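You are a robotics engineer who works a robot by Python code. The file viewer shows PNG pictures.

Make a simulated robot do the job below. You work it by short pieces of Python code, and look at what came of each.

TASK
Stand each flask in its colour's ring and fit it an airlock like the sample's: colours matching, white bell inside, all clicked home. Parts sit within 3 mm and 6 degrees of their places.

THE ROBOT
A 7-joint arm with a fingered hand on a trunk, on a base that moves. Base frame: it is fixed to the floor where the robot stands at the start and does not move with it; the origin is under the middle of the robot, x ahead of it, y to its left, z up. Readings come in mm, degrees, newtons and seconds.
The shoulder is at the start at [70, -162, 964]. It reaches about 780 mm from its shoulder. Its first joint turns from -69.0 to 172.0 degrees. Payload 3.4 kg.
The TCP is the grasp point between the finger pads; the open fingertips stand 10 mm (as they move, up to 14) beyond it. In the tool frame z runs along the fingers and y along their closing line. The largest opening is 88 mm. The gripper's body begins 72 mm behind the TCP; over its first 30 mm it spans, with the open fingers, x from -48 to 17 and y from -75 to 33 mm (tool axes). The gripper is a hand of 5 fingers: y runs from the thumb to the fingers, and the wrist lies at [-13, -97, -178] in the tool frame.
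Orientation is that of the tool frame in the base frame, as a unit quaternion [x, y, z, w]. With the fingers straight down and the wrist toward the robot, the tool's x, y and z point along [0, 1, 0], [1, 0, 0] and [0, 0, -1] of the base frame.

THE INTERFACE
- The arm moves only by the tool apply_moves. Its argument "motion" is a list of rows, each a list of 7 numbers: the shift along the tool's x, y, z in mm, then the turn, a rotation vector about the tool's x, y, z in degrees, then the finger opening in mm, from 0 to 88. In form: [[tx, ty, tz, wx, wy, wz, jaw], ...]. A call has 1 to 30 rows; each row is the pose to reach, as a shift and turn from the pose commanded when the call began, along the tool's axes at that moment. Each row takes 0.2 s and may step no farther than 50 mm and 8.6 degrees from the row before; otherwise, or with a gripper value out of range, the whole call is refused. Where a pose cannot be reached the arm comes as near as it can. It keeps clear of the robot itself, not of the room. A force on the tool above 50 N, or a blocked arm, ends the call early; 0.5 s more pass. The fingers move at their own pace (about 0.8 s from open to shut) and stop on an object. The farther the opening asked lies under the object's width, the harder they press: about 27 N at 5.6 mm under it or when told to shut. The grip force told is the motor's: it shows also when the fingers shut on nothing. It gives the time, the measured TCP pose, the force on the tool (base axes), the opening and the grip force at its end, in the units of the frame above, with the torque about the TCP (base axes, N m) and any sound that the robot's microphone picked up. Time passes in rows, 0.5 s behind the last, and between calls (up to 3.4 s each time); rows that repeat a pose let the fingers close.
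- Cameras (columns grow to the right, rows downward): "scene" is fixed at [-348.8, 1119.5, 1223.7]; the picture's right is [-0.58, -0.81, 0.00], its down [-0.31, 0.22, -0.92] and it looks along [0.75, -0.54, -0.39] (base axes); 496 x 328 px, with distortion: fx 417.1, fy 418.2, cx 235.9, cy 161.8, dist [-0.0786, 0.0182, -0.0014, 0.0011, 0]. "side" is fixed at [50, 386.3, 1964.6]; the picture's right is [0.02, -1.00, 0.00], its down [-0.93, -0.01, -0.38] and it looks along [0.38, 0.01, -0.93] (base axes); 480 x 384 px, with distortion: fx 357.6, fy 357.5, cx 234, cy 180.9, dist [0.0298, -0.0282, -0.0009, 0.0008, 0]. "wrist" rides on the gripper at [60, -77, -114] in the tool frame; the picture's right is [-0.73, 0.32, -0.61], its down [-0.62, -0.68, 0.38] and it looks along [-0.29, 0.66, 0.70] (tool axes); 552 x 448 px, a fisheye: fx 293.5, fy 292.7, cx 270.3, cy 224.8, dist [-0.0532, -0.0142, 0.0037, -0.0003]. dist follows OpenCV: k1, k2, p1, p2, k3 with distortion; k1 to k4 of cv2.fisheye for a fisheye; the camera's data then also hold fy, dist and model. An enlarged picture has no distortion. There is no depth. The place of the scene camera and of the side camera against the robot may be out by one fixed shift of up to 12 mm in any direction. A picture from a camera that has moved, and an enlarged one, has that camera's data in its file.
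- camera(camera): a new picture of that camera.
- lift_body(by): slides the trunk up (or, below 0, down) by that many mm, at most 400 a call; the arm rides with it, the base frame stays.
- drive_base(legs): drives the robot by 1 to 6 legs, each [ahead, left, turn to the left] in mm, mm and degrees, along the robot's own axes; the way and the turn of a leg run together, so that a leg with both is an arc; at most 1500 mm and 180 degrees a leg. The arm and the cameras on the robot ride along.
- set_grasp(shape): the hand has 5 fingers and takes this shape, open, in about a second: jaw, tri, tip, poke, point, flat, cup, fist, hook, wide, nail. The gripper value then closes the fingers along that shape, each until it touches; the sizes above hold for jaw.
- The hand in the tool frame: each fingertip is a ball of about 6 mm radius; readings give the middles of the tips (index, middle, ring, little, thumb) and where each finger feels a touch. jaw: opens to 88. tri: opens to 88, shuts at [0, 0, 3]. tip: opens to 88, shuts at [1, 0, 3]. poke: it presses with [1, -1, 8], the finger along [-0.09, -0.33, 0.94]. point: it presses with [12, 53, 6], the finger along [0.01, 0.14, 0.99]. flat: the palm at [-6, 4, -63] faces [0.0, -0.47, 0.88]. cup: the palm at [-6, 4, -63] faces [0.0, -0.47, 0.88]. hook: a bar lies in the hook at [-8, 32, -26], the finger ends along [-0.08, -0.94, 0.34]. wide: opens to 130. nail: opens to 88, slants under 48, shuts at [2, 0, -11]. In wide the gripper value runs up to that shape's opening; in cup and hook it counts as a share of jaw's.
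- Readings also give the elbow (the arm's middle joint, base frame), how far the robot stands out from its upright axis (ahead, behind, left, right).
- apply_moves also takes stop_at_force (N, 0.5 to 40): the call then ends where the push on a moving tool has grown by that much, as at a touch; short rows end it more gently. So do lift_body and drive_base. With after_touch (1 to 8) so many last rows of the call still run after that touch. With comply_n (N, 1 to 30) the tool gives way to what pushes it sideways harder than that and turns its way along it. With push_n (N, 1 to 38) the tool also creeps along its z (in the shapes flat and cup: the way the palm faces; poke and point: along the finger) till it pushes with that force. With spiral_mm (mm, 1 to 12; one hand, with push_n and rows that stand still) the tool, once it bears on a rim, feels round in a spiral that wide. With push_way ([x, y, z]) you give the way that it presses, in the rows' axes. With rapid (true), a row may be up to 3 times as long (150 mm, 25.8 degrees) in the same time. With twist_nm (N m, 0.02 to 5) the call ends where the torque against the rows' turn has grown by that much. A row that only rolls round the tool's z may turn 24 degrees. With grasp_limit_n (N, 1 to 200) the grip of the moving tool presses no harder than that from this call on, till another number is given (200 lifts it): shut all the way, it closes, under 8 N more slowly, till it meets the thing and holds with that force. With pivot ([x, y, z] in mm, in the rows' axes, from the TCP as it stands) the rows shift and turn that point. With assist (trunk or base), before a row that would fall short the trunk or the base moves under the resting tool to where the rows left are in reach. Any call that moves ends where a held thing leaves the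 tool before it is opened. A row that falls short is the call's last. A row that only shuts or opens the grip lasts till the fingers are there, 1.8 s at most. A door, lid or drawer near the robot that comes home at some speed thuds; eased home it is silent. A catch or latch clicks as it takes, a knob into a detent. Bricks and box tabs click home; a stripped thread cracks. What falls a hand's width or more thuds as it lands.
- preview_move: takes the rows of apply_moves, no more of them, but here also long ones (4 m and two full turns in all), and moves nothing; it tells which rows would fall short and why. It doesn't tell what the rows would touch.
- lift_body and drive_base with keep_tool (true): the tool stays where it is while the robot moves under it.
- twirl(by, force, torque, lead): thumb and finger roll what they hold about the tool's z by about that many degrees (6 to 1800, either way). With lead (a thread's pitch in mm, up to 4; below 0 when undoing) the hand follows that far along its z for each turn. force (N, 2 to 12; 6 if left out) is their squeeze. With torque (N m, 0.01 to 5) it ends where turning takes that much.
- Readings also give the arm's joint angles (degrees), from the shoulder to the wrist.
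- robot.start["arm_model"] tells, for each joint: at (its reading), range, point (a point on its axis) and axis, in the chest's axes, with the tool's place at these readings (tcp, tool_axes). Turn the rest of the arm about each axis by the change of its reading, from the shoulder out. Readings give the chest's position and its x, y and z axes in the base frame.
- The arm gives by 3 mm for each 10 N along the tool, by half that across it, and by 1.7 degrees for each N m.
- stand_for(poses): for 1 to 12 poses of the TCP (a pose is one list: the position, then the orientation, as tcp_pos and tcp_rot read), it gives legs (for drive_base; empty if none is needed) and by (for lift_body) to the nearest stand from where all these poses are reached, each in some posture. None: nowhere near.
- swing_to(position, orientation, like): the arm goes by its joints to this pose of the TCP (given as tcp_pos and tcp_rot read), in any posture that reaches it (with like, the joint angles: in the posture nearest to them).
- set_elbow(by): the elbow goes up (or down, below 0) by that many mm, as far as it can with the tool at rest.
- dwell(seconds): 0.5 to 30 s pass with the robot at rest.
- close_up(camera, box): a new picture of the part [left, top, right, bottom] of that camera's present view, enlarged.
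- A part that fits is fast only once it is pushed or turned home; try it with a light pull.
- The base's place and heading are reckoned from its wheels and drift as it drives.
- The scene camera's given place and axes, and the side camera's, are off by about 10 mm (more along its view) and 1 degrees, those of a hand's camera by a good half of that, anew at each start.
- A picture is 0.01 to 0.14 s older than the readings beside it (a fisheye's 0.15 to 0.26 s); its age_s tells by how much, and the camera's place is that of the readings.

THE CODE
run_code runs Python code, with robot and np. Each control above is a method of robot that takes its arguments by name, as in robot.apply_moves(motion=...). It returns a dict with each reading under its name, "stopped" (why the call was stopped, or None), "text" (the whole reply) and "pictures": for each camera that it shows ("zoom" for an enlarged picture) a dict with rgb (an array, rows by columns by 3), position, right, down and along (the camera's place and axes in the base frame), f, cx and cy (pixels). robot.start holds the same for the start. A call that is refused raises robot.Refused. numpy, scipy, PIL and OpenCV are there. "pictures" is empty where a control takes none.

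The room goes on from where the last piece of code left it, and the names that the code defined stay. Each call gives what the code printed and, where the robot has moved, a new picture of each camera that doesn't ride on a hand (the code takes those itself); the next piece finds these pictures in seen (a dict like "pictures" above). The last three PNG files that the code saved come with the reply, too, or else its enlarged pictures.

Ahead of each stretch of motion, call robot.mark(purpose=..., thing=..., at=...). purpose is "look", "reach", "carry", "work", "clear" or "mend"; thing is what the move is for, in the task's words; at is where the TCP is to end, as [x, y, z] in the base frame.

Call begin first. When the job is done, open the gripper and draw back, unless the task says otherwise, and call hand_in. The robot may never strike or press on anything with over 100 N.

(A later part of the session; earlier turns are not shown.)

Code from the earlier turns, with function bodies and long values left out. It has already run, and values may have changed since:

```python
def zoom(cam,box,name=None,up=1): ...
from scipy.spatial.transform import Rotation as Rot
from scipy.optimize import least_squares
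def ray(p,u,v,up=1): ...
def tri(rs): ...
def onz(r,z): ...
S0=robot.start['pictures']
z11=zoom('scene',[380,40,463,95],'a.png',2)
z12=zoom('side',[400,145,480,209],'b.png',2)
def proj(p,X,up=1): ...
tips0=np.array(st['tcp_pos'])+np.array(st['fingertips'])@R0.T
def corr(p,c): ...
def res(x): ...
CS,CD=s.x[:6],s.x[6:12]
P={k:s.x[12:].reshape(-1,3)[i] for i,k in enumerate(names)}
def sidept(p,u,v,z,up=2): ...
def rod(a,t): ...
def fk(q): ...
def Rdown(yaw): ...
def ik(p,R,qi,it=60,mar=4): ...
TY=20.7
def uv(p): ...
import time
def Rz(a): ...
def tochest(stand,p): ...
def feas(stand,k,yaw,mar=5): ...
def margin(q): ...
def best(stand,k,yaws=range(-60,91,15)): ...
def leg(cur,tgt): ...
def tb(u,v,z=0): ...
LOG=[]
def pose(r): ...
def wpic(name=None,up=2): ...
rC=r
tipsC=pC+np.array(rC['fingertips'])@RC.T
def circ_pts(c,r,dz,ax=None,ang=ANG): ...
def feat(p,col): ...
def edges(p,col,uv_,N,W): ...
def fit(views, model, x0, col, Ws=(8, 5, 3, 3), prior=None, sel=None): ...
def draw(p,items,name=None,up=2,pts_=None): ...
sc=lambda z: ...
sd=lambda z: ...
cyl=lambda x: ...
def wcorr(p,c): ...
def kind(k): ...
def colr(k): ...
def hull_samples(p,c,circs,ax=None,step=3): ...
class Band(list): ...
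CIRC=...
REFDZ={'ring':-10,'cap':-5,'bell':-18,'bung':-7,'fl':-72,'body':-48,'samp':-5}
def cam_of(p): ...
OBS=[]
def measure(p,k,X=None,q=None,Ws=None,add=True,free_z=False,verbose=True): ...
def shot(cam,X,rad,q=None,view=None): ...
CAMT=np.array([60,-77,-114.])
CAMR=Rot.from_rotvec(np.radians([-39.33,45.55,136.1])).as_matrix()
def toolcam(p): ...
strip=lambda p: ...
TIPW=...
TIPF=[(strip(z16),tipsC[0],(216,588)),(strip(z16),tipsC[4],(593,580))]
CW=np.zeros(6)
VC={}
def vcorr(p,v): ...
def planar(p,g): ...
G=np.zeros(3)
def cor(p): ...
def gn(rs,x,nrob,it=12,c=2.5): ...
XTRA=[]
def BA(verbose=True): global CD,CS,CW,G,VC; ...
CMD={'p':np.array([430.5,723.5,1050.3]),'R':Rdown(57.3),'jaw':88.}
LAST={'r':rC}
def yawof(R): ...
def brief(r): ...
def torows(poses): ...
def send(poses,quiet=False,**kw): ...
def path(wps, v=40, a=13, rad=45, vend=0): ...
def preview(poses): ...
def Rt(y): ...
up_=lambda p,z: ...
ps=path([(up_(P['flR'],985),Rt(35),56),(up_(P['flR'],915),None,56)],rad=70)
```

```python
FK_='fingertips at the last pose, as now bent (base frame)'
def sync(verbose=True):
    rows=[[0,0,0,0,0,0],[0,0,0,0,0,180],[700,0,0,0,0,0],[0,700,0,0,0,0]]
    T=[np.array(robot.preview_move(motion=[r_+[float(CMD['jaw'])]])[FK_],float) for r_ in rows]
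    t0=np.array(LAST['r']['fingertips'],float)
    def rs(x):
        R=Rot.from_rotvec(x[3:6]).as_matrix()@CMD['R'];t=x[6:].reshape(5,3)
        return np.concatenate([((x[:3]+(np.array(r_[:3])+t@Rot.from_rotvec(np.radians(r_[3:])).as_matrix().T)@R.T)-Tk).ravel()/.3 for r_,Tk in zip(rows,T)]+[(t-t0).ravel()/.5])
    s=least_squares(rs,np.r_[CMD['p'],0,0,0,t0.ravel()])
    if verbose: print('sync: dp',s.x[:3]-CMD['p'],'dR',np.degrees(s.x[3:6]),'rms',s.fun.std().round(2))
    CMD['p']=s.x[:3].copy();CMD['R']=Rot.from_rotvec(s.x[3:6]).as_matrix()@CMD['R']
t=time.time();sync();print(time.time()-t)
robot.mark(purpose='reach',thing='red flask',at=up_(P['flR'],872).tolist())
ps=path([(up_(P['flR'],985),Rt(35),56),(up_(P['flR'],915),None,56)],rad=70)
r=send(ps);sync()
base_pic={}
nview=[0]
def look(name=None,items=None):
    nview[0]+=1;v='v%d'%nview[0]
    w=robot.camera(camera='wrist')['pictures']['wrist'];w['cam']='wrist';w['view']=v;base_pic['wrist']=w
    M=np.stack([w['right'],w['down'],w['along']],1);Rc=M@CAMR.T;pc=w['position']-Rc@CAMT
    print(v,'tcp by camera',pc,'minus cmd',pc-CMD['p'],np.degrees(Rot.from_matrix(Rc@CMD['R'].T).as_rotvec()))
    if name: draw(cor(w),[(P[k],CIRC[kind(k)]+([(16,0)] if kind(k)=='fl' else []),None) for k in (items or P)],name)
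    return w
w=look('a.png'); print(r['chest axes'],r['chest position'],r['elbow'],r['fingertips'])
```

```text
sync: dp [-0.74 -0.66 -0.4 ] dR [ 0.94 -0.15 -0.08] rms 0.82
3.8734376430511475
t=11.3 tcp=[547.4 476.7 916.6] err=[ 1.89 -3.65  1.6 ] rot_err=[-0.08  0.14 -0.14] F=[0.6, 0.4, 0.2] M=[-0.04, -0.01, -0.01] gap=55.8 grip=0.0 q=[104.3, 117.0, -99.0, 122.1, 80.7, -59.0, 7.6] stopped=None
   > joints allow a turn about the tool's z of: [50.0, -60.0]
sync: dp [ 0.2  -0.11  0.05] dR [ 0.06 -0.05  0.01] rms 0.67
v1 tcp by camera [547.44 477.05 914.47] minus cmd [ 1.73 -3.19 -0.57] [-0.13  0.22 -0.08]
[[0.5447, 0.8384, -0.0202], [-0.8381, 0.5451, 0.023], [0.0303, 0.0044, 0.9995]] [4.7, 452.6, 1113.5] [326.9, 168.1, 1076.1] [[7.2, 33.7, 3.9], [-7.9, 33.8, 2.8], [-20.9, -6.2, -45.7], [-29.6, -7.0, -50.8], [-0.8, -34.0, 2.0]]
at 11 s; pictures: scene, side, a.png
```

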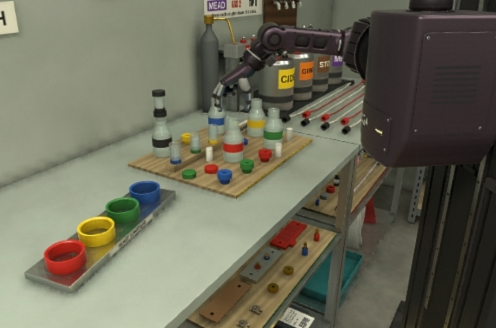

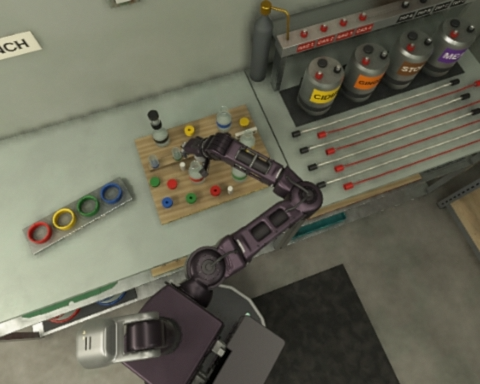

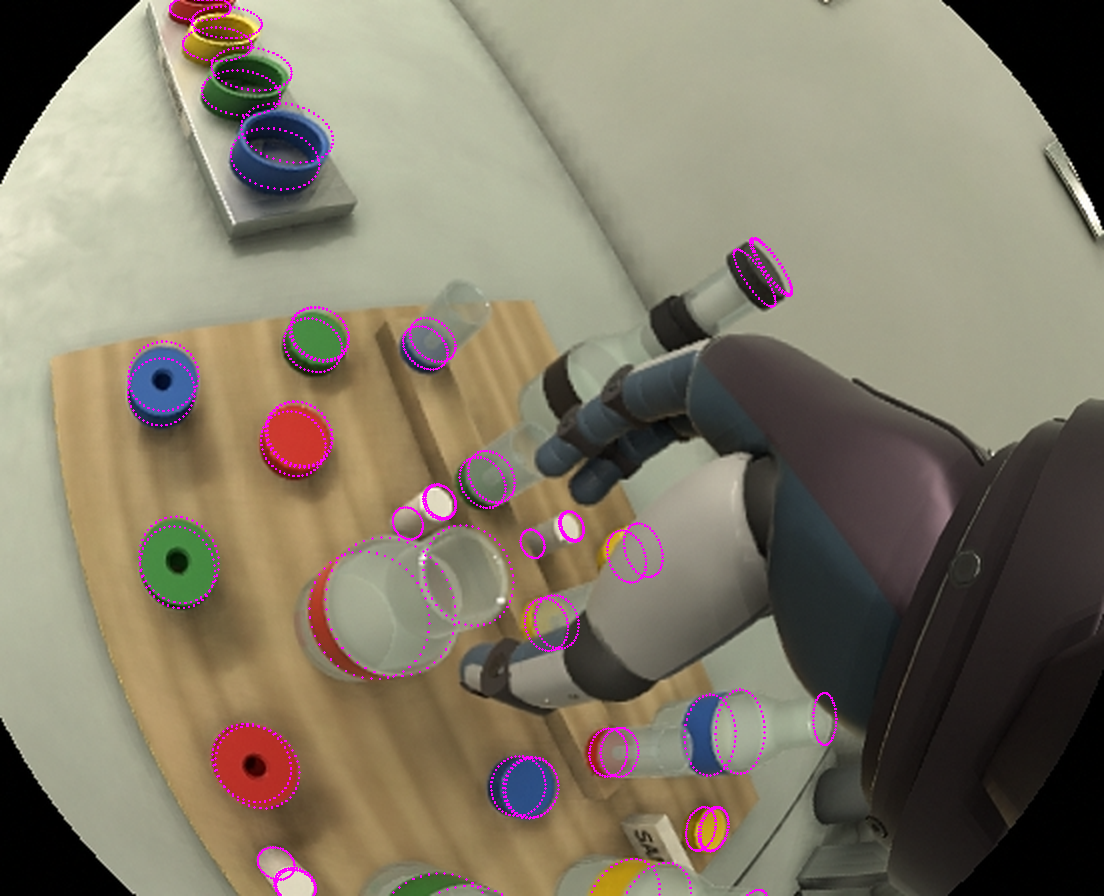

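```python
w=look()
def survey(ks,verbose=True):
    w=base_pic['wrist'];out={}
    for k in ks:
        kd=kind(k);z=shot('wrist',P[k]+[0,0,REFDZ[kd]],{'ring':50,'fl':45}.get(kd,30),view=w['view']);out[k]=z
        measure(z,k,verbose=verbose)
    return out
o=survey(['ringG','ringB','bungB','bungG','bungR','capG','capR','capB','capY','bell1','bell2','bell3','bodyB','bodyR','samp','flR','flB'])
BA()
print(P['flR'])
z=shot('wrist',P['flR']+[0,0,-20],50,view=w['view']);draw(cor(z),[(P['flR'],CIRC['fl']+[(16,0),(13,0)],None)],'a.png')
```

```text
v2 tcp by camera [547.44 477.05 914.47] minus cmd [ 1.73 -3.19 -0.57] [-0.13  0.22 -0.08]
wrist ringG  d=[0.59 1.64 0.64] med=0.25 inl=35/152 mm/px=0.48 BAD
wrist ringB  d=[ 0.71  1.95 -7.61] med=0.41 inl=153/183 mm/px=0.34 
wrist bungB  d=[ 0.4  -0.09 -4.29] med=0.36 inl=122/139 mm/px=0.24 
wrist bungG  d=[ 0.16 -0.61 -2.14] med=0.19 inl=156/161 mm/px=0.21 
wrist bungR  d=[-0.15 -0.19 -0.87] med=0.19 inl=165/164 mm/px=0.22 
wrist capG   d=[-0.38 -2.78 -1.59] med=0.13 inl=113/123 mm/px=0.22 
wrist capR   d=[-0.4  -2.23 -0.77] med=0.12 inl=162/167 mm/px=0.19 
wrist capB   d=[-2.3   0.27  0.67] med=0.22 inl=158/164 mm/px=0.20 
wrist capY   d=[-8.41  2.77  4.  ] med=0.34 inl=73/111 mm/px=0.34 
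wrist bell1  d=[-1.26 -1.91 -0.44] med=0.33 inl=106/164 mm/px=0.17 
wrist bell2  d=[-5.33 -2.95  2.03] med=0.28 inl=99/174 mm/px=0.19 
wrist bell3  d=[ 0.13  0.13 -0.55] med=0.40 inl=100/133 mm/px=0.20 
wrist bodyB  d=[-2.18 -4.38  0.92] med=0.38 inl=86/99 mm/px=0.18 
wrist bodyR  d=[-4.56  0.71  2.79] med=0.51 inl=77/98 mm/px=0.19 
wrist samp   d=[-1.37 -1.28 -2.99] med=0.10 inl=42/128 mm/px=0.22 BAD
wrist flR    d=[ 0.22 -0.49 -1.89] med=0.14 inl=178/183 mm/px=0.14 
wrist flB    d=[-0.12 -0.28 -2.54] med=0.19 inl=134/153 mm/px=0.23 
chi2 179.7 n 255 par 114
CS [ 17.56 -13.05  -6.37   0.43   0.37  -0.09] 
CD [ -6.49 -10.92   5.21  -0.95   0.29   0.03] 
CW [ 0.7  -0.01 -7.42  0.49 -0.16 -0.23] [0.45 0.51 0.88 0.12 0.1  0.13] 
G [ 10.69 -14.26  -0.95]
A [-1.86 -5.28  0.34 -0.05 -0.06  0.11]
C [-0.35 -0.04 -1.28 -0.18  0.08 -0.  ]
v2 [ 0.13 -0.54  1.78  0.22 -0.07  0.  ]
worst [('scene', None, 'ringY', 3.8), ('wrist', 'A', 'flY', 2.8), ('wrist', 'A', 'ringG', 2.4), ('wrist', 'A', 'ringY', 2.1), ('wrist', 'A', 'ringB', 2.1), ('side', None, 'bodyB', 2.1)]
sigma bell1 [0.92 0.65 0.95]
[546.38 480.5  882.49]
at 11 s; pictures: a.png
```

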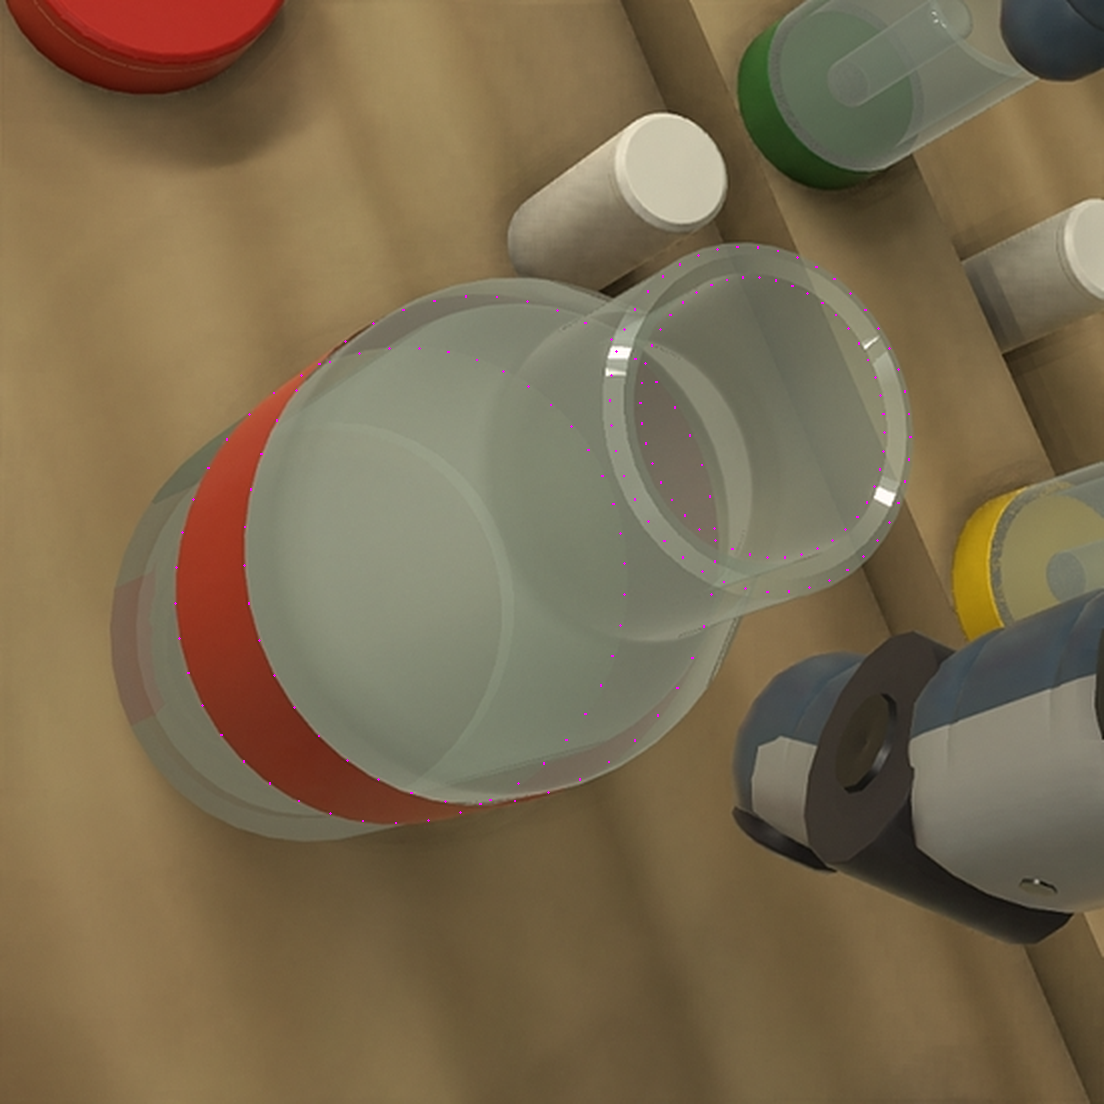

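```python
err=pose(LAST['r'])[0]-CMD['p']
tgt=up_(P['flR'],871)
ps=path([(up_(tgt-err,895),None,52),(tgt-err,None,48)],v=20,a=8,rad=10)
r=send(ps); print('to target',pose(r)[0]-tgt, r['chest axes'],r['chest position'])
w=look();z=shot('wrist',P['flR']+[0,0,-20],50,view=w['view']);measure(z,'flR');draw(cor(z),[(P['flR'],CIRC['fl']+[(16.3,0),(13,0)],None)],'a.png')
```

```text
t=13.4 tcp=[543.3 483.8 870.9] err=[-1.39 -0.24  1.45] rot_err=[-0.17  0.08 -0.01] F=[0.4, -0.3, -0.3] M=[-0.02, 0.02, -0.02] gap=47.9 grip=0.1 q=[101.0, 116.0, -107.3, 121.9, 74.1, -48.8, 11.0] stopped=None
   > joints allow a turn about the tool's z of: [60.0, -70.0]
to target [-3.08  3.3  -0.1 ] [[0.5447, 0.8384, -0.0201], [-0.8381, 0.5451, 0.0229], [0.0302, 0.0044, 0.9995]] [4.6, 452.6, 1113.5]
v3 tcp by camera [543.85 483.4  869.28] minus cmd [-0.83 -0.64 -0.17] [-0.08  0.11 -0.05]
wrist flR    d=[-1.56  0.21  1.5 ] med=0.19 inl=131/149 mm/px=0.18
at 13 s; pictures: scene, side, a.png
```

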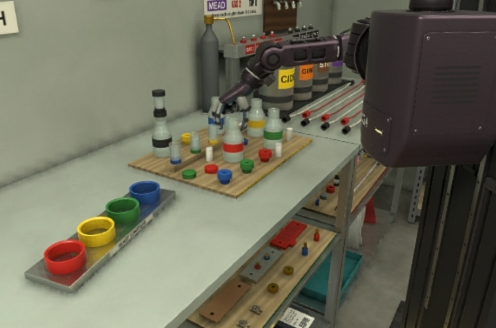

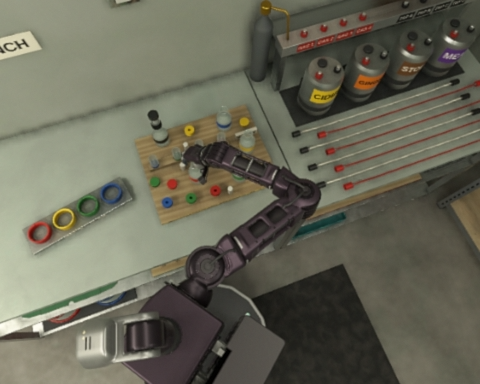

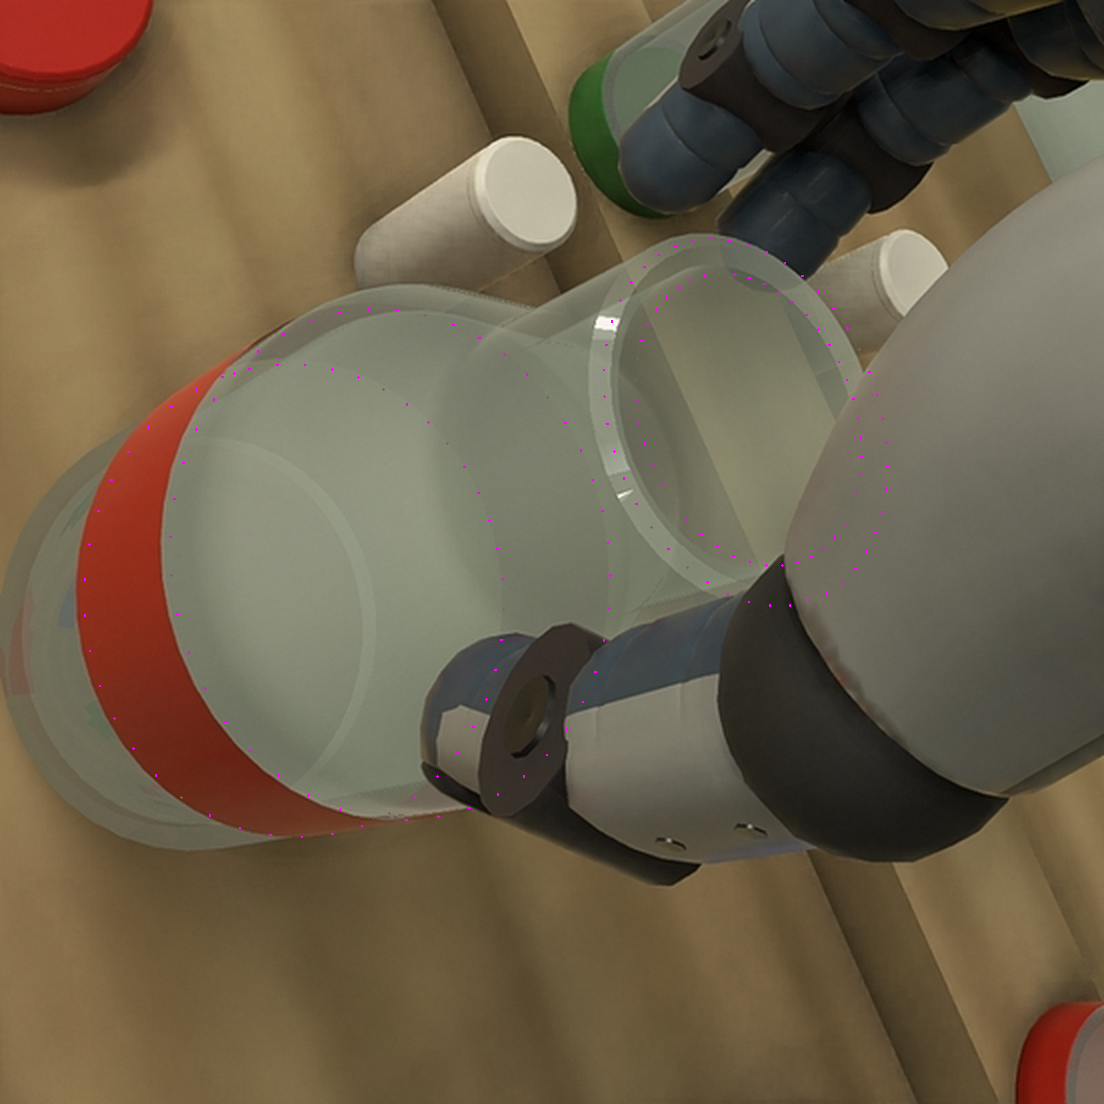

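```python
BA()
tgt=up_(P['flR'],871);print(tgt)
r=send([((tgt+CMD['p'])/2,CMD['R'],46),(tgt,CMD['R'],42),(tgt,CMD['R'],0)],grasp_limit_n=18)
print(r['fingertips'])
w=look();z=shot('wrist',P['flR']+[0,0,-20],50,view=w['view']);measure(z,'flR',add=False);draw(cor(z),[(P['flR'],CIRC['fl']+[(16.3,0),(13,0)],None)],'a.png')
base_pic['scene']=dict(S0['scene'],cam='scene');base_pic['side']=dict(S0['side'],cam='side')
z=shot('scene',P['flR']+[0,0,-40],90);measure(z,'flR',add=False);draw(cor(z),[(P['flR'],CIRC['fl']+[(16.3,0)],None)],'b.png',pts_=pose(r)[0]+np.array(r['fingertips'])@pose(r)[1].T)
```

```text
chi2 180.8 n 263 par 120
CS [ 17.88 -13.62  -6.4    0.43   0.37  -0.09] 
CD [ -6.2  -11.24   4.83  -0.95   0.29   0.04] 
CW [ 0.68 -0.08 -7.46  0.47 -0.14 -0.22] [0.44 0.5  0.88 0.11 0.1  0.12] 
G [ 10.5  -13.8   -0.97]
A [-2.06 -5.04  0.29 -0.05 -0.05  0.12]
C [-0.41  0.05 -1.34 -0.17  0.08 -0.  ]
v2 [-0.09 -0.39  1.77  0.22 -0.06  0.01]
v3 [ 0.29 -0.24  0.12 -0.01 -0.02 -0.01]
worst [('scene', None, 'ringY', 3.8), ('wrist', 'A', 'flY', 2.8), ('wrist', 'A', 'ringG', 2.4), ('side', None, 'bodyB', 2.1), ('wrist', 'A', 'ringY', 2.1), ('wrist', 'A', 'ringB', 2.1)]
sigma bell1 [0.85 0.56 0.91]
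[546.03 480.66 871.  ]
t=14.7 tcp=[545.9 481.3 873.1] err=[-0.13  0.64  2.1 ] rot_err=[-0.03  0.16 -0.01] F=[0.9, -0.4, 0.3] M=[0.02, 0.0, -0.02] gap=27.4 grip=5.5 q=[101.0, 116.3, -106.6, 121.3, 75.2, -49.2, 9.7] stopped=None
   > touch: [[5.2, 11.8, 4.2], [-5.3, 12.2, 4.6], -, -, [0.3, -19.2, 1.7]]
   > joints allow a turn about the tool's z of: [60.0, -70.0]
[[7.1, 17.4, 4.4], [-7.5, 17.4, 4.2], [-20.9, -6.2, -45.7], [-30.8, -7.1, -52.1], [-0.1, -24.5, 1.9]]
v4 tcp by camera [545.9  480.76 872.16] minus cmd [-0.13  0.1   1.16] [ 0.03  0.16 -0.15]
wrist flR    d=[0.38 0.63 2.98] med=0.17 inl=118/149 mm/px=0.18 
scene flR    d=[ 7.87 -6.31 -3.36] med=0.22 inl=96/110 mm/px=0.52
at 15 s; pictures: scene, side, a.png, b.png
```

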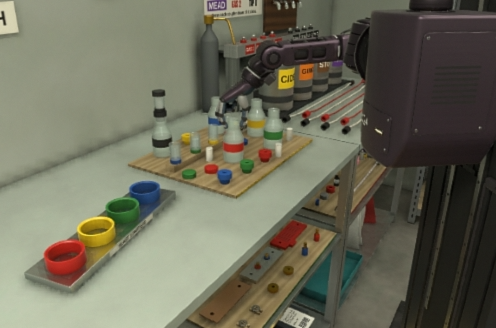

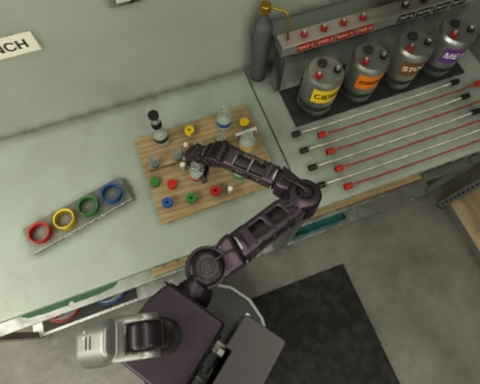

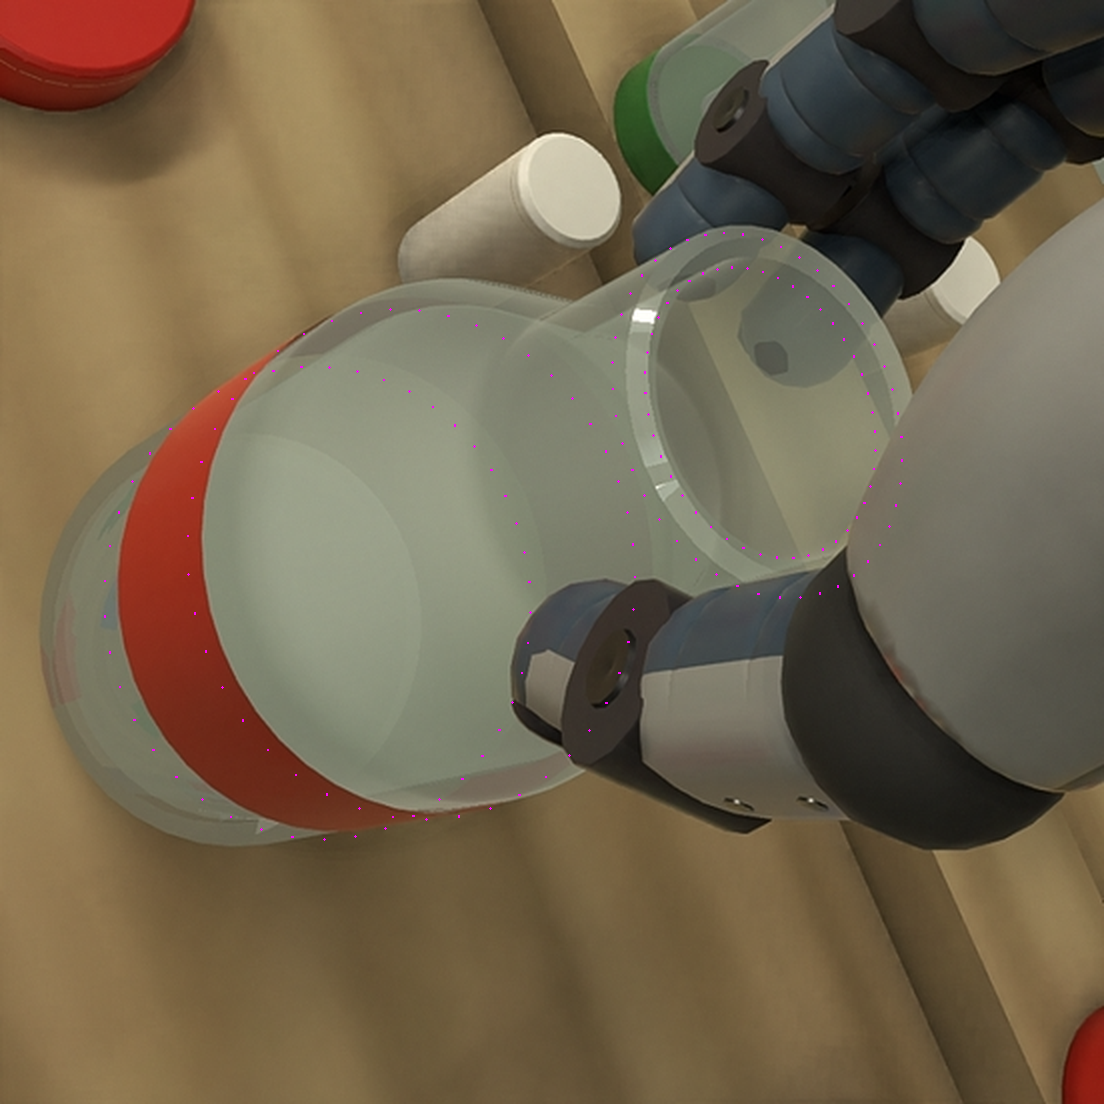

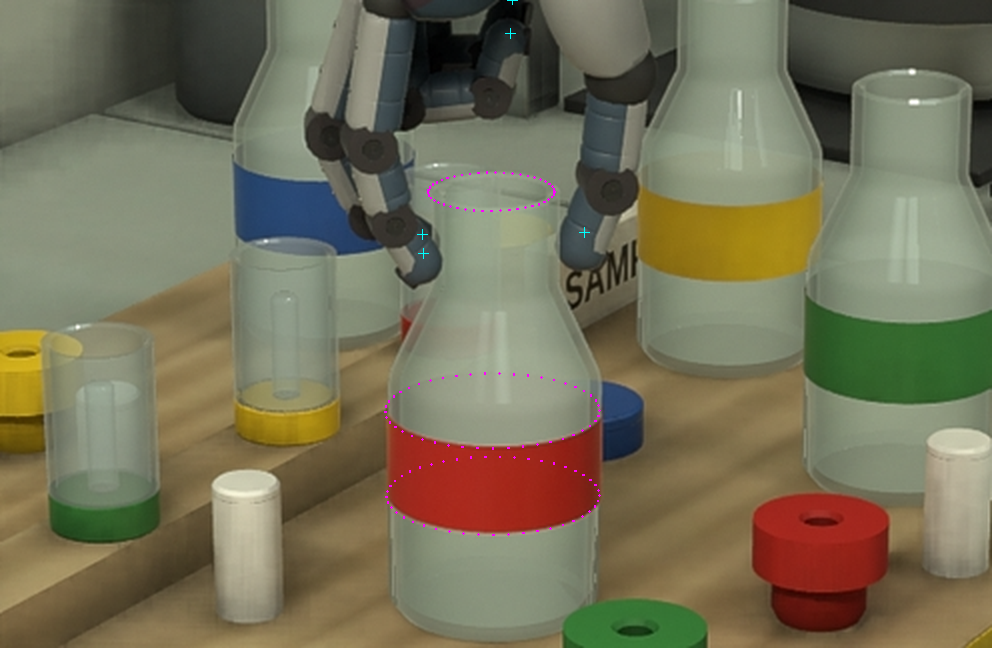

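```python
r=robot.dwell(seconds=0.5);LAST['r']=r;brief(r);print(r['fingertips'])
w=look();z=shot('wrist',P['flR']+[0,0,-20],50,view=w['view']);measure(z,'flR',add=False);draw(cor(z),[(P['flR'],CIRC['fl']+[(16.3,0),(13,0)],None)],'a.png')
z=shot('scene',P['flR']+[0,0,-40],90);measure(z,'flR',add=False);draw(cor(z),[(P['flR'],CIRC['fl']+[(16.3,0)],None)],'b.png',pts_=pose(r)[0]+np.array(r['fingertips'])@pose(r)[1].T)
```

```text
t=15.2 tcp=[545.7 481.1 872.6] err=[-0.33  0.44  1.6 ] rot_err=[-0.03  0.16 -0.01] F=[0.4, 0.6, 0.4] M=[0.0, 0.0, 0.0] gap=27.3 grip=13.0 q=[101.0, 116.3, -106.7, 121.4, 75.2, -49.1, 9.8] stopped=None
   > mean force: [0.05, 0.21, 0.29]
   > touch: [[6.5, 13.0, 2.8], [-4.9, 13.3, 2.9], -, -, [-0.5, -18.4, 2.0]]
[[6.1, 16.1, 3.2], [-7.8, 16.1, 2.6], [-20.7, -6.2, -49.3], [-30.2, -7.4, -53.7], [0.8, -21.6, 1.6]]
v5 tcp by camera [545.63 480.44 871.59] minus cmd [-0.39 -0.22  0.59] [ 0.01  0.2  -0.15]
wrist flR    d=[-0.18 -0.15  2.85] med=0.14 inl=117/152 mm/px=0.18 
scene flR    d=[ 7.21 -6.12 -3.06] med=0.27 inl=95/110 mm/px=0.52
at 15 s; pictures: scene, side, a.png, b.png
```

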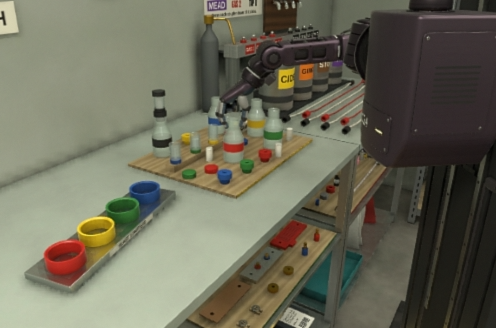

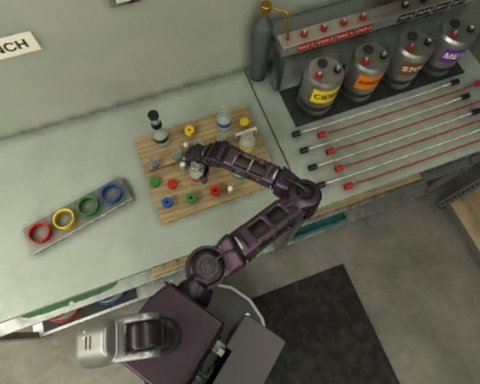

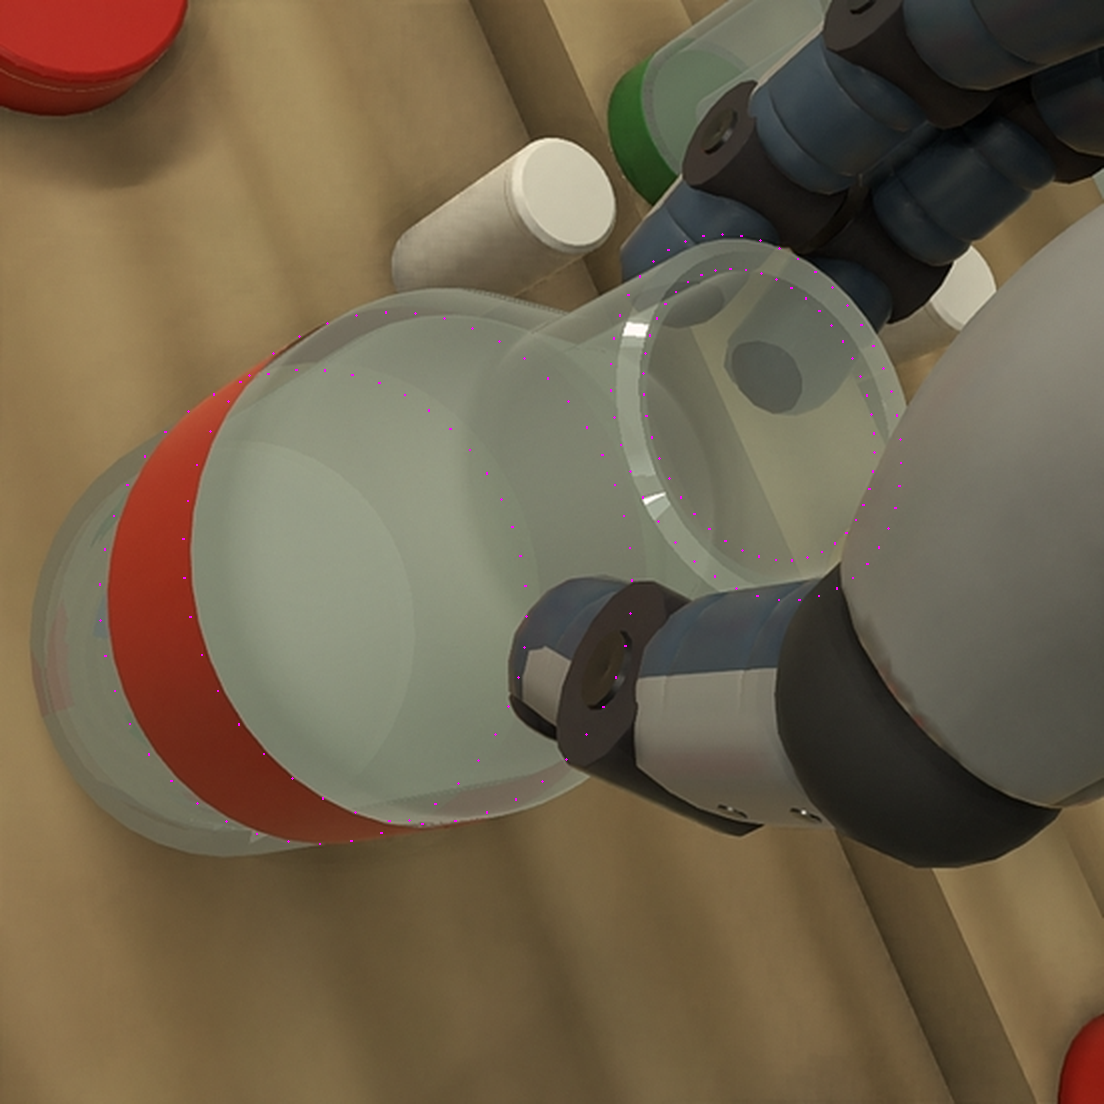

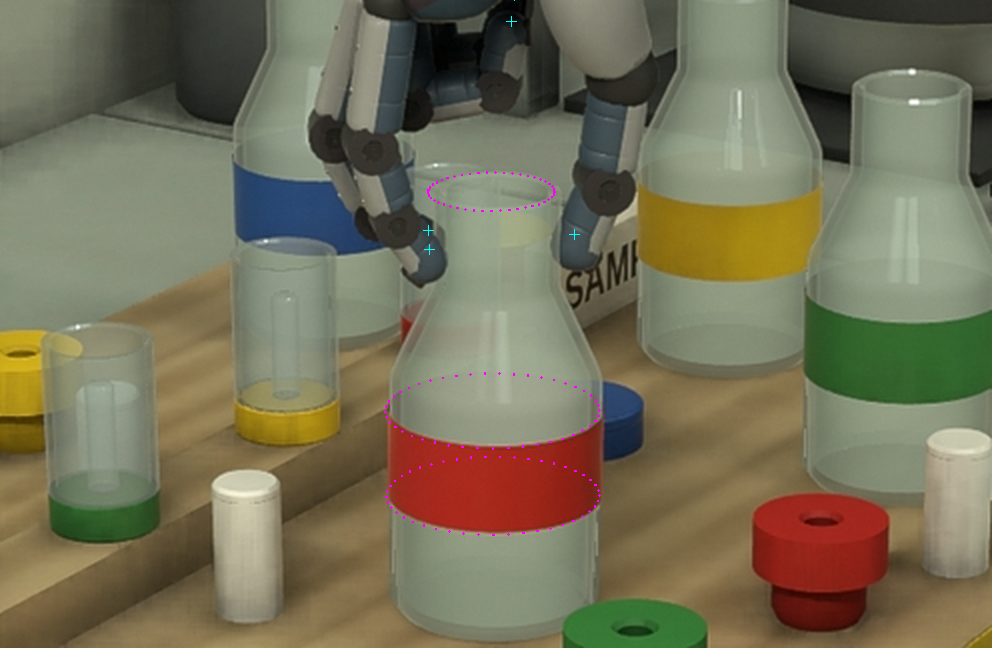

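```python
robot.mark(purpose='carry',thing='red flask',at=up_(P['ringR'],881).tolist())
ps=path([(up_(CMD['p'],945),None,0),(up_(P['ringR'],950),Rt(55),0),(up_(P['ringR'],917),None,0)],v=36,a=10,rad=[45,30])
preview(ps)
r=send(ps);print(r['fingertips'],r['chest axes'],r['chest position'])
w=look('a.png',['ringR','ringY'])
```

```text
preview 22 rows: every row is in reach
fingertips at the last pose, as now bent (base frame): [[334.0, 1011.0, 914.0], [349.0, 1008.0, 914.0], [356.0, 983.0, 966.0], [364.0, 980.0, 971.0], [332.0, 973.0, 915.0]]
t=20.0 tcp=[336.1 995.9 916.6] err=[-1.07  1.63 -0.4 ] rot_err=[-0.3   0.38  0.16] F=[-0.5, -0.5, -1.6] M=[0.02, 0.01, 0.01] gap=22.0 grip=18.1 q=[94.6, 16.6, -99.2, 71.6, 70.3, -55.6, 44.5] stopped=None
   > touch: [[7.2, 12.8, 2.9], [-7.0, 13.5, 3.0], -, -, [-0.5, -16.7, 1.6]]
   > joints allow a turn about the tool's z of: [70.0, -50.0]
[[8.0, 15.5, 3.7], [-7.9, 16.8, 2.9], [-21.2, -3.6, -55.2], [-31.3, -4.8, -58.3], [-0.8, -21.2, 1.9]] [[0.5446, 0.8384, -0.0228], [-0.8381, 0.5451, 0.0221], [0.0309, 0.0071, 0.9995]] [4.2, 456.0, 1113.2]
v6 tcp by camera [336.19 996.68 916.65] minus cmd [-0.98  2.41 -0.35] [-0.21  0.32  0.23]
at 20 s; pictures: scene, side, a.png
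```

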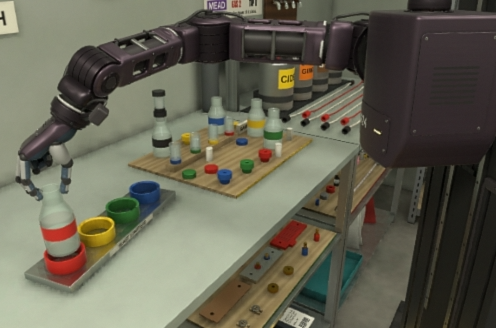

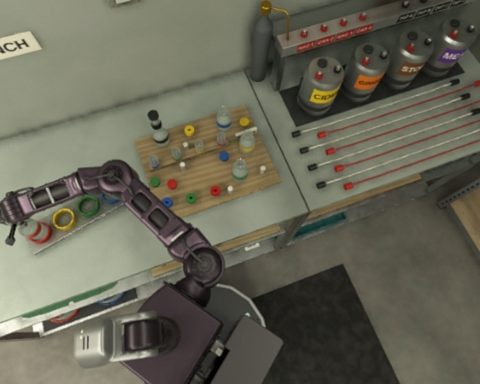

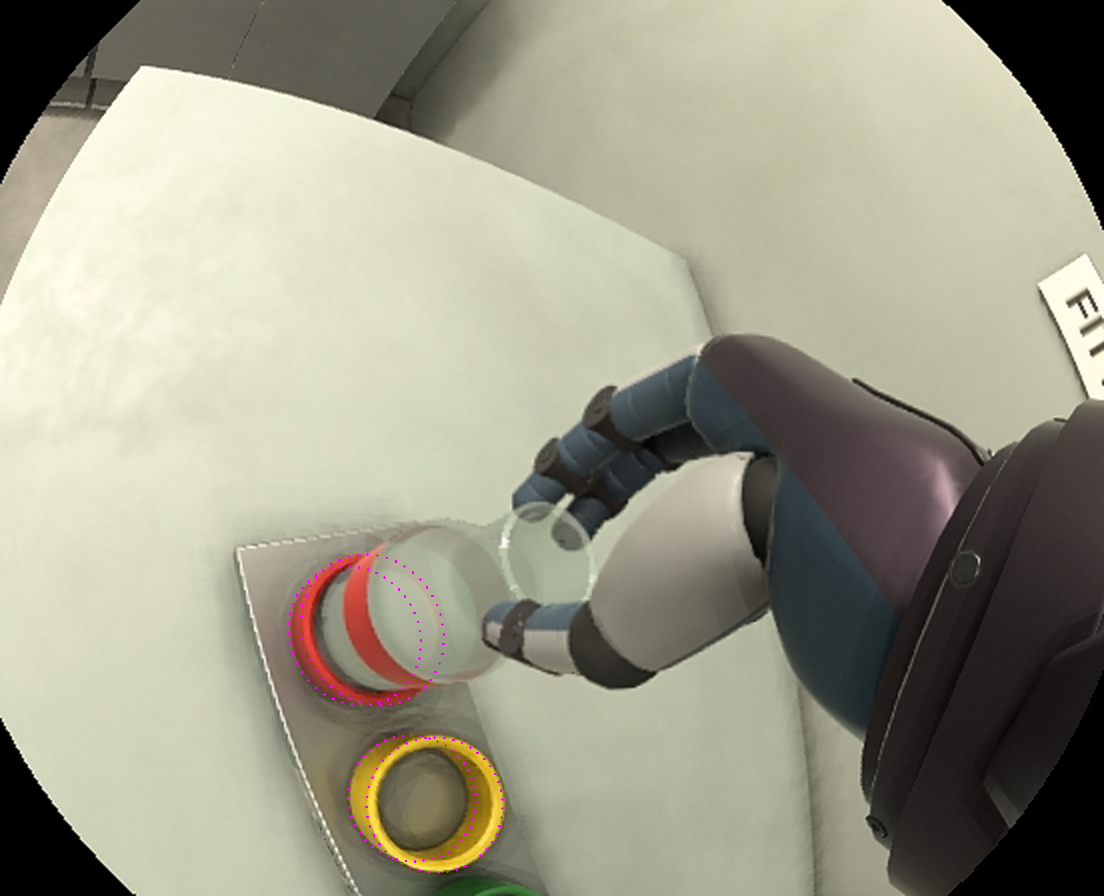

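```python
def axm(t): return Rot.from_rotvec(np.radians([t[0],t[1],0])).as_matrix()
def locate(kd,col,X0,cams=('wrist','scene'),rad=None,tilt0=(0,0),sig_t=2,sig_p=(4,4,3),circs=None,extra=(),Ws=(14,8,4,3),names=('a.png','b.png','c.png'),items=(),sel=None,pivot=0):
    circs=circs or CIRC[kd];rad=rad or {'fl':60}.get(kd,32);X0=np.array(X0,float)
    vs=[cor(shot(c,X0+[0,0,REFDZ[kd]],rad*(1 if c=='wrist' else 1.3),view=base_pic['wrist']['view'])) for c in cams]
    x,i=fit(vs,lambda x:(x[:3],circs,axm(x[3:5])),[*X0,*tilt0],col,Ws=Ws,prior=lambda x:np.r_[(x[:3]+axm(x[3:5])@[0,0,pivot]-X0-[0,0,pivot])/sig_p,(x[3:5]-tilt0)/sig_t]*1.0,sel=sel)
    print(f"{kd}{col} top={x[:3]} tilt={x[3:5]} med={i['med']:.2f} inl={i['inl']}/{i['n']}",[len(o[1]) for o in i['obs']])
    for v,n in zip(vs,names): draw(v,[(x[:3],list(circs)+list(extra),axm(x[3:5]))]+list(items),n)
    return x
o=survey(['ringY','ringR'])
BA()
p_,R_=pose(LAST['r'])
x=locate('fl','R',p_+R_@[0,-2.5,-11],extra=[(16.3,0),(28,-116)],items=[(P['ringR'],[(34,0),(29.5,0)],None,(0,255,255))],sig_p=(1.5,1.5,2))
foot=x[:3]+axm(x[3:5])@[0,0,-116];print('foot',foot,'ring',P['ringR'],'in tool',R_.T@(x[:3]-p_))
```

```text
wrist ringY  d=[0.61 0.67 0.72] med=0.22 inl=274/287 mm/px=0.24 
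wrist ringR  d=[ 1.24  0.43 -0.16] med=0.26 inl=221/348 mm/px=0.20 
chi2 183.9 n 273 par 126
CS [ 17.86 -13.51  -6.5    0.42   0.36  -0.09] 
CD [ -6.46 -10.81   4.85  -0.96   0.28   0.03] 
CW [ 0.55 -0.35 -7.59  0.39 -0.1  -0.15] [0.42 0.44 0.82 0.09 0.09 0.08] 
G [ 10.49 -13.94  -1.09]
A [-2.23 -4.83  0.26 -0.05 -0.05  0.11]
C [-0.09  0.2  -1.49 -0.16  0.07 -0.01]
v2 [-0.17 -0.46  1.72  0.22 -0.06  0.  ]
v3 [ 0.23 -0.31  0.07 -0.02 -0.01 -0.01]
v6 [-0.23 -0.09  0.24 -0.01  0.01  0.  ]
worst [('scene', None, 'ringY', 4.1), ('wrist', 'A', 'flY', 2.8), ('wrist', 'A', 'ringG', 2.4), ('wrist', 'A', 'ringY', 2.2), ('wrist', 'A', 'ringB', 2.1), ('side', None, 'bodyB', 2.1)]
sigma bell1 [0.84 0.54 0.82]
flR top=[337.65 997.15 920.82] tilt=[-1.38  0.2 ] med=0.46 inl=212/253 [123, 111]
foot [337.26 994.35 804.86] ring [338.06 994.55 798.94] in tool [-1.18  1.56 -4.24]
at 20 s; pictures: a.png, b.png
```

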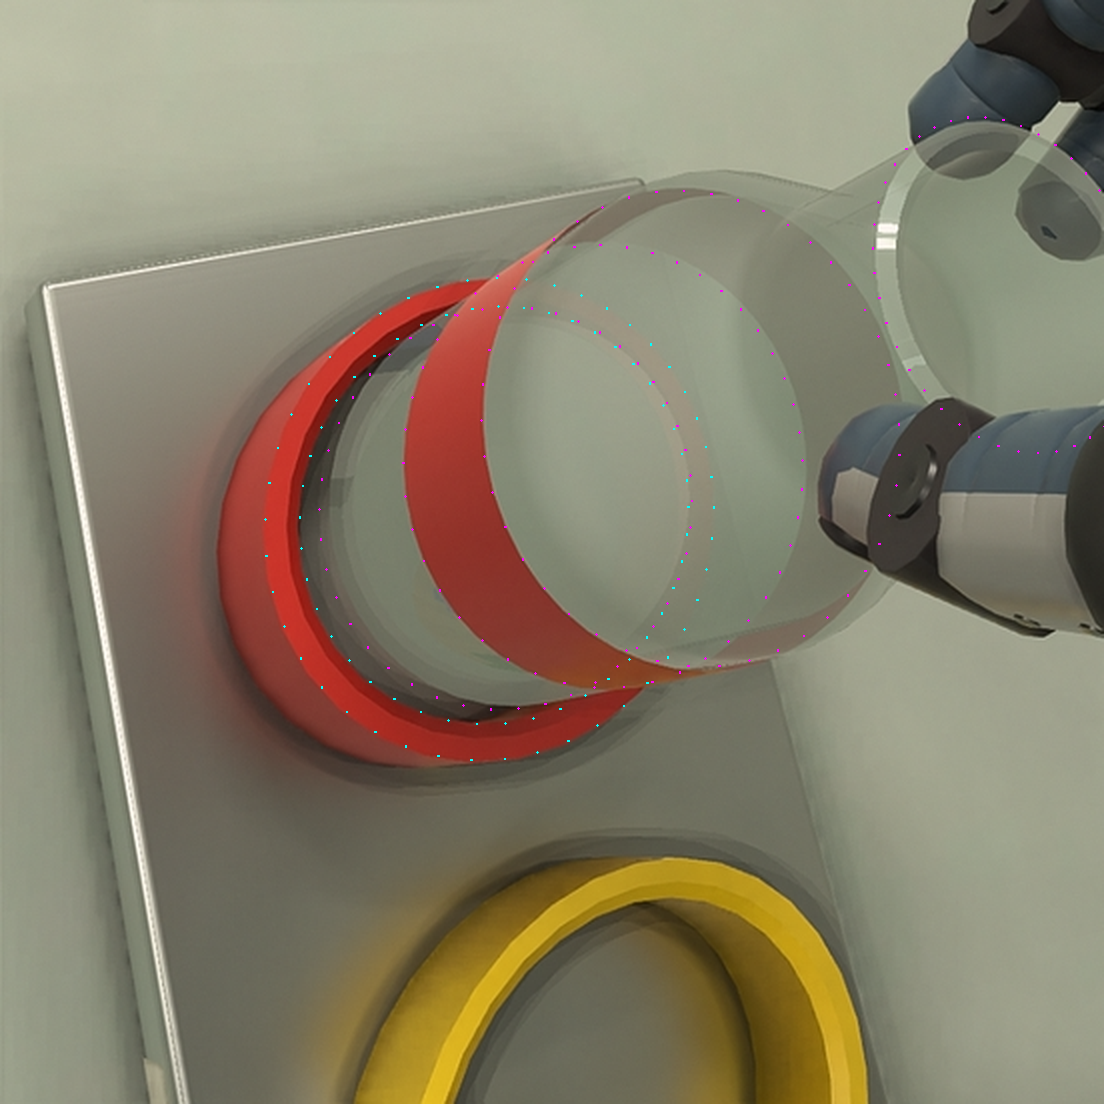

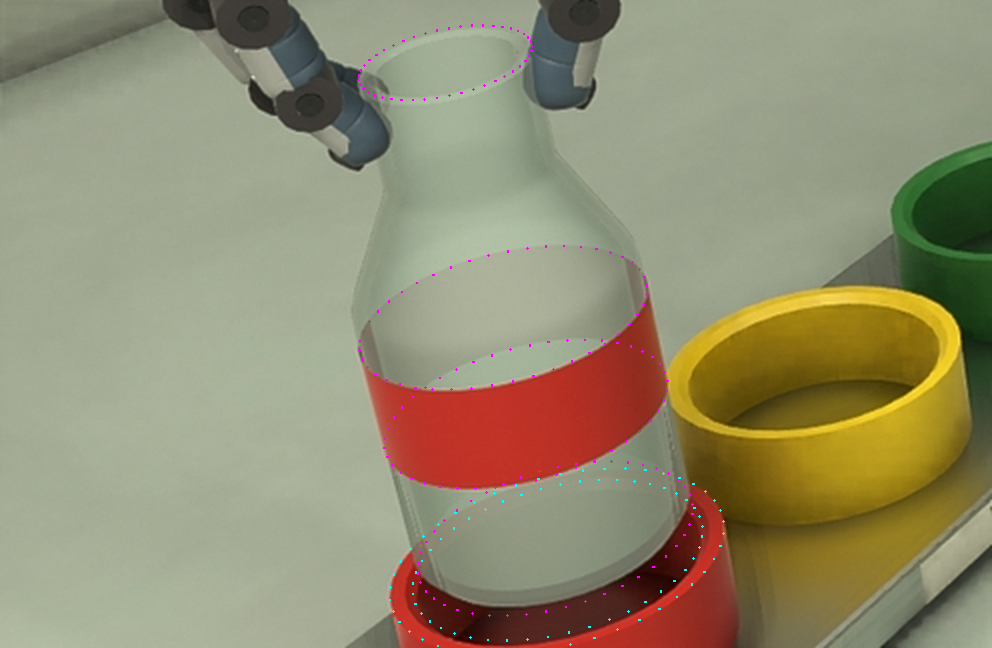

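```python
d=P['ringR']-foot;d[2]=0
p0=CMD['p'].copy()
ps=[(p0+d-[0,0,h],CMD['R'],0) for h in (3,8,13,18,23,27,30,33,36)]
r=send(ps,stop_at_force=3);sync();print(CMD['p'],r['fingertips'])
w=look()
p_,R_=pose(r)
x=locate('fl','R',up_(P['ringR'],890.5),extra=[(16.3,0),(28,-116)],items=[(P['ringR'],[(34,0),(29.5,0)],None,(0,255,255))],sig_p=(1.5,1.5,2))
print('in tool',R_.T@(x[:3]-p_))
```

```text
t=22.4 tcp=[339.  995.5 888.1] err=[1.03 1.02 7.1 ] rot_err=[-0.28  0.5   0.16] F=[0.3, 0.0, -1.2] M=[0.03, 0.02, 0.01] gap=22.2 grip=18.1 q=[91.3, 16.6, -99.6, 71.1, 67.2, -53.4, 45.5] stopped=stopped in row 9: the force on the tool changed by as much as was asked; the commanded pose now lies on the row's line, as far along as the tool got
   > touch: [[5.9, 12.8, 3.4], [-6.8, 14.4, 3.6], -, -, [0.5, -18.2, 1.8]]
   > joints allow a turn about the tool's z of: [70.0, -50.0]
   > stopped in row 9: the force on the tool changed by as much as was asked; the commanded pose now lies on the row's line, as far along as the tool got
sync: dp [-0.07  0.    5.11] dR [ 0.    0.08 -0.01] rms 0.79
[337.89 994.48 886.11] [[7.7, 15.2, 2.6], [-7.5, 15.9, 2.9], [-21.2, -3.6, -55.2], [-31.3, -4.8, -58.3], [1.1, -22.0, 2.5]]
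v7 tcp by camera [339.14 995.9  887.56] minus cmd [1.25 1.41 1.46] [-0.28  0.33  0.2 ]
flR top=[341.46 995.79 889.02] tilt=[-0.51 -0.23] med=0.52 inl=146/253 [102, 102]
in tool [-2.31  0.88 -0.94]
at 22 s; pictures: scene, side, a.png, b.png
```

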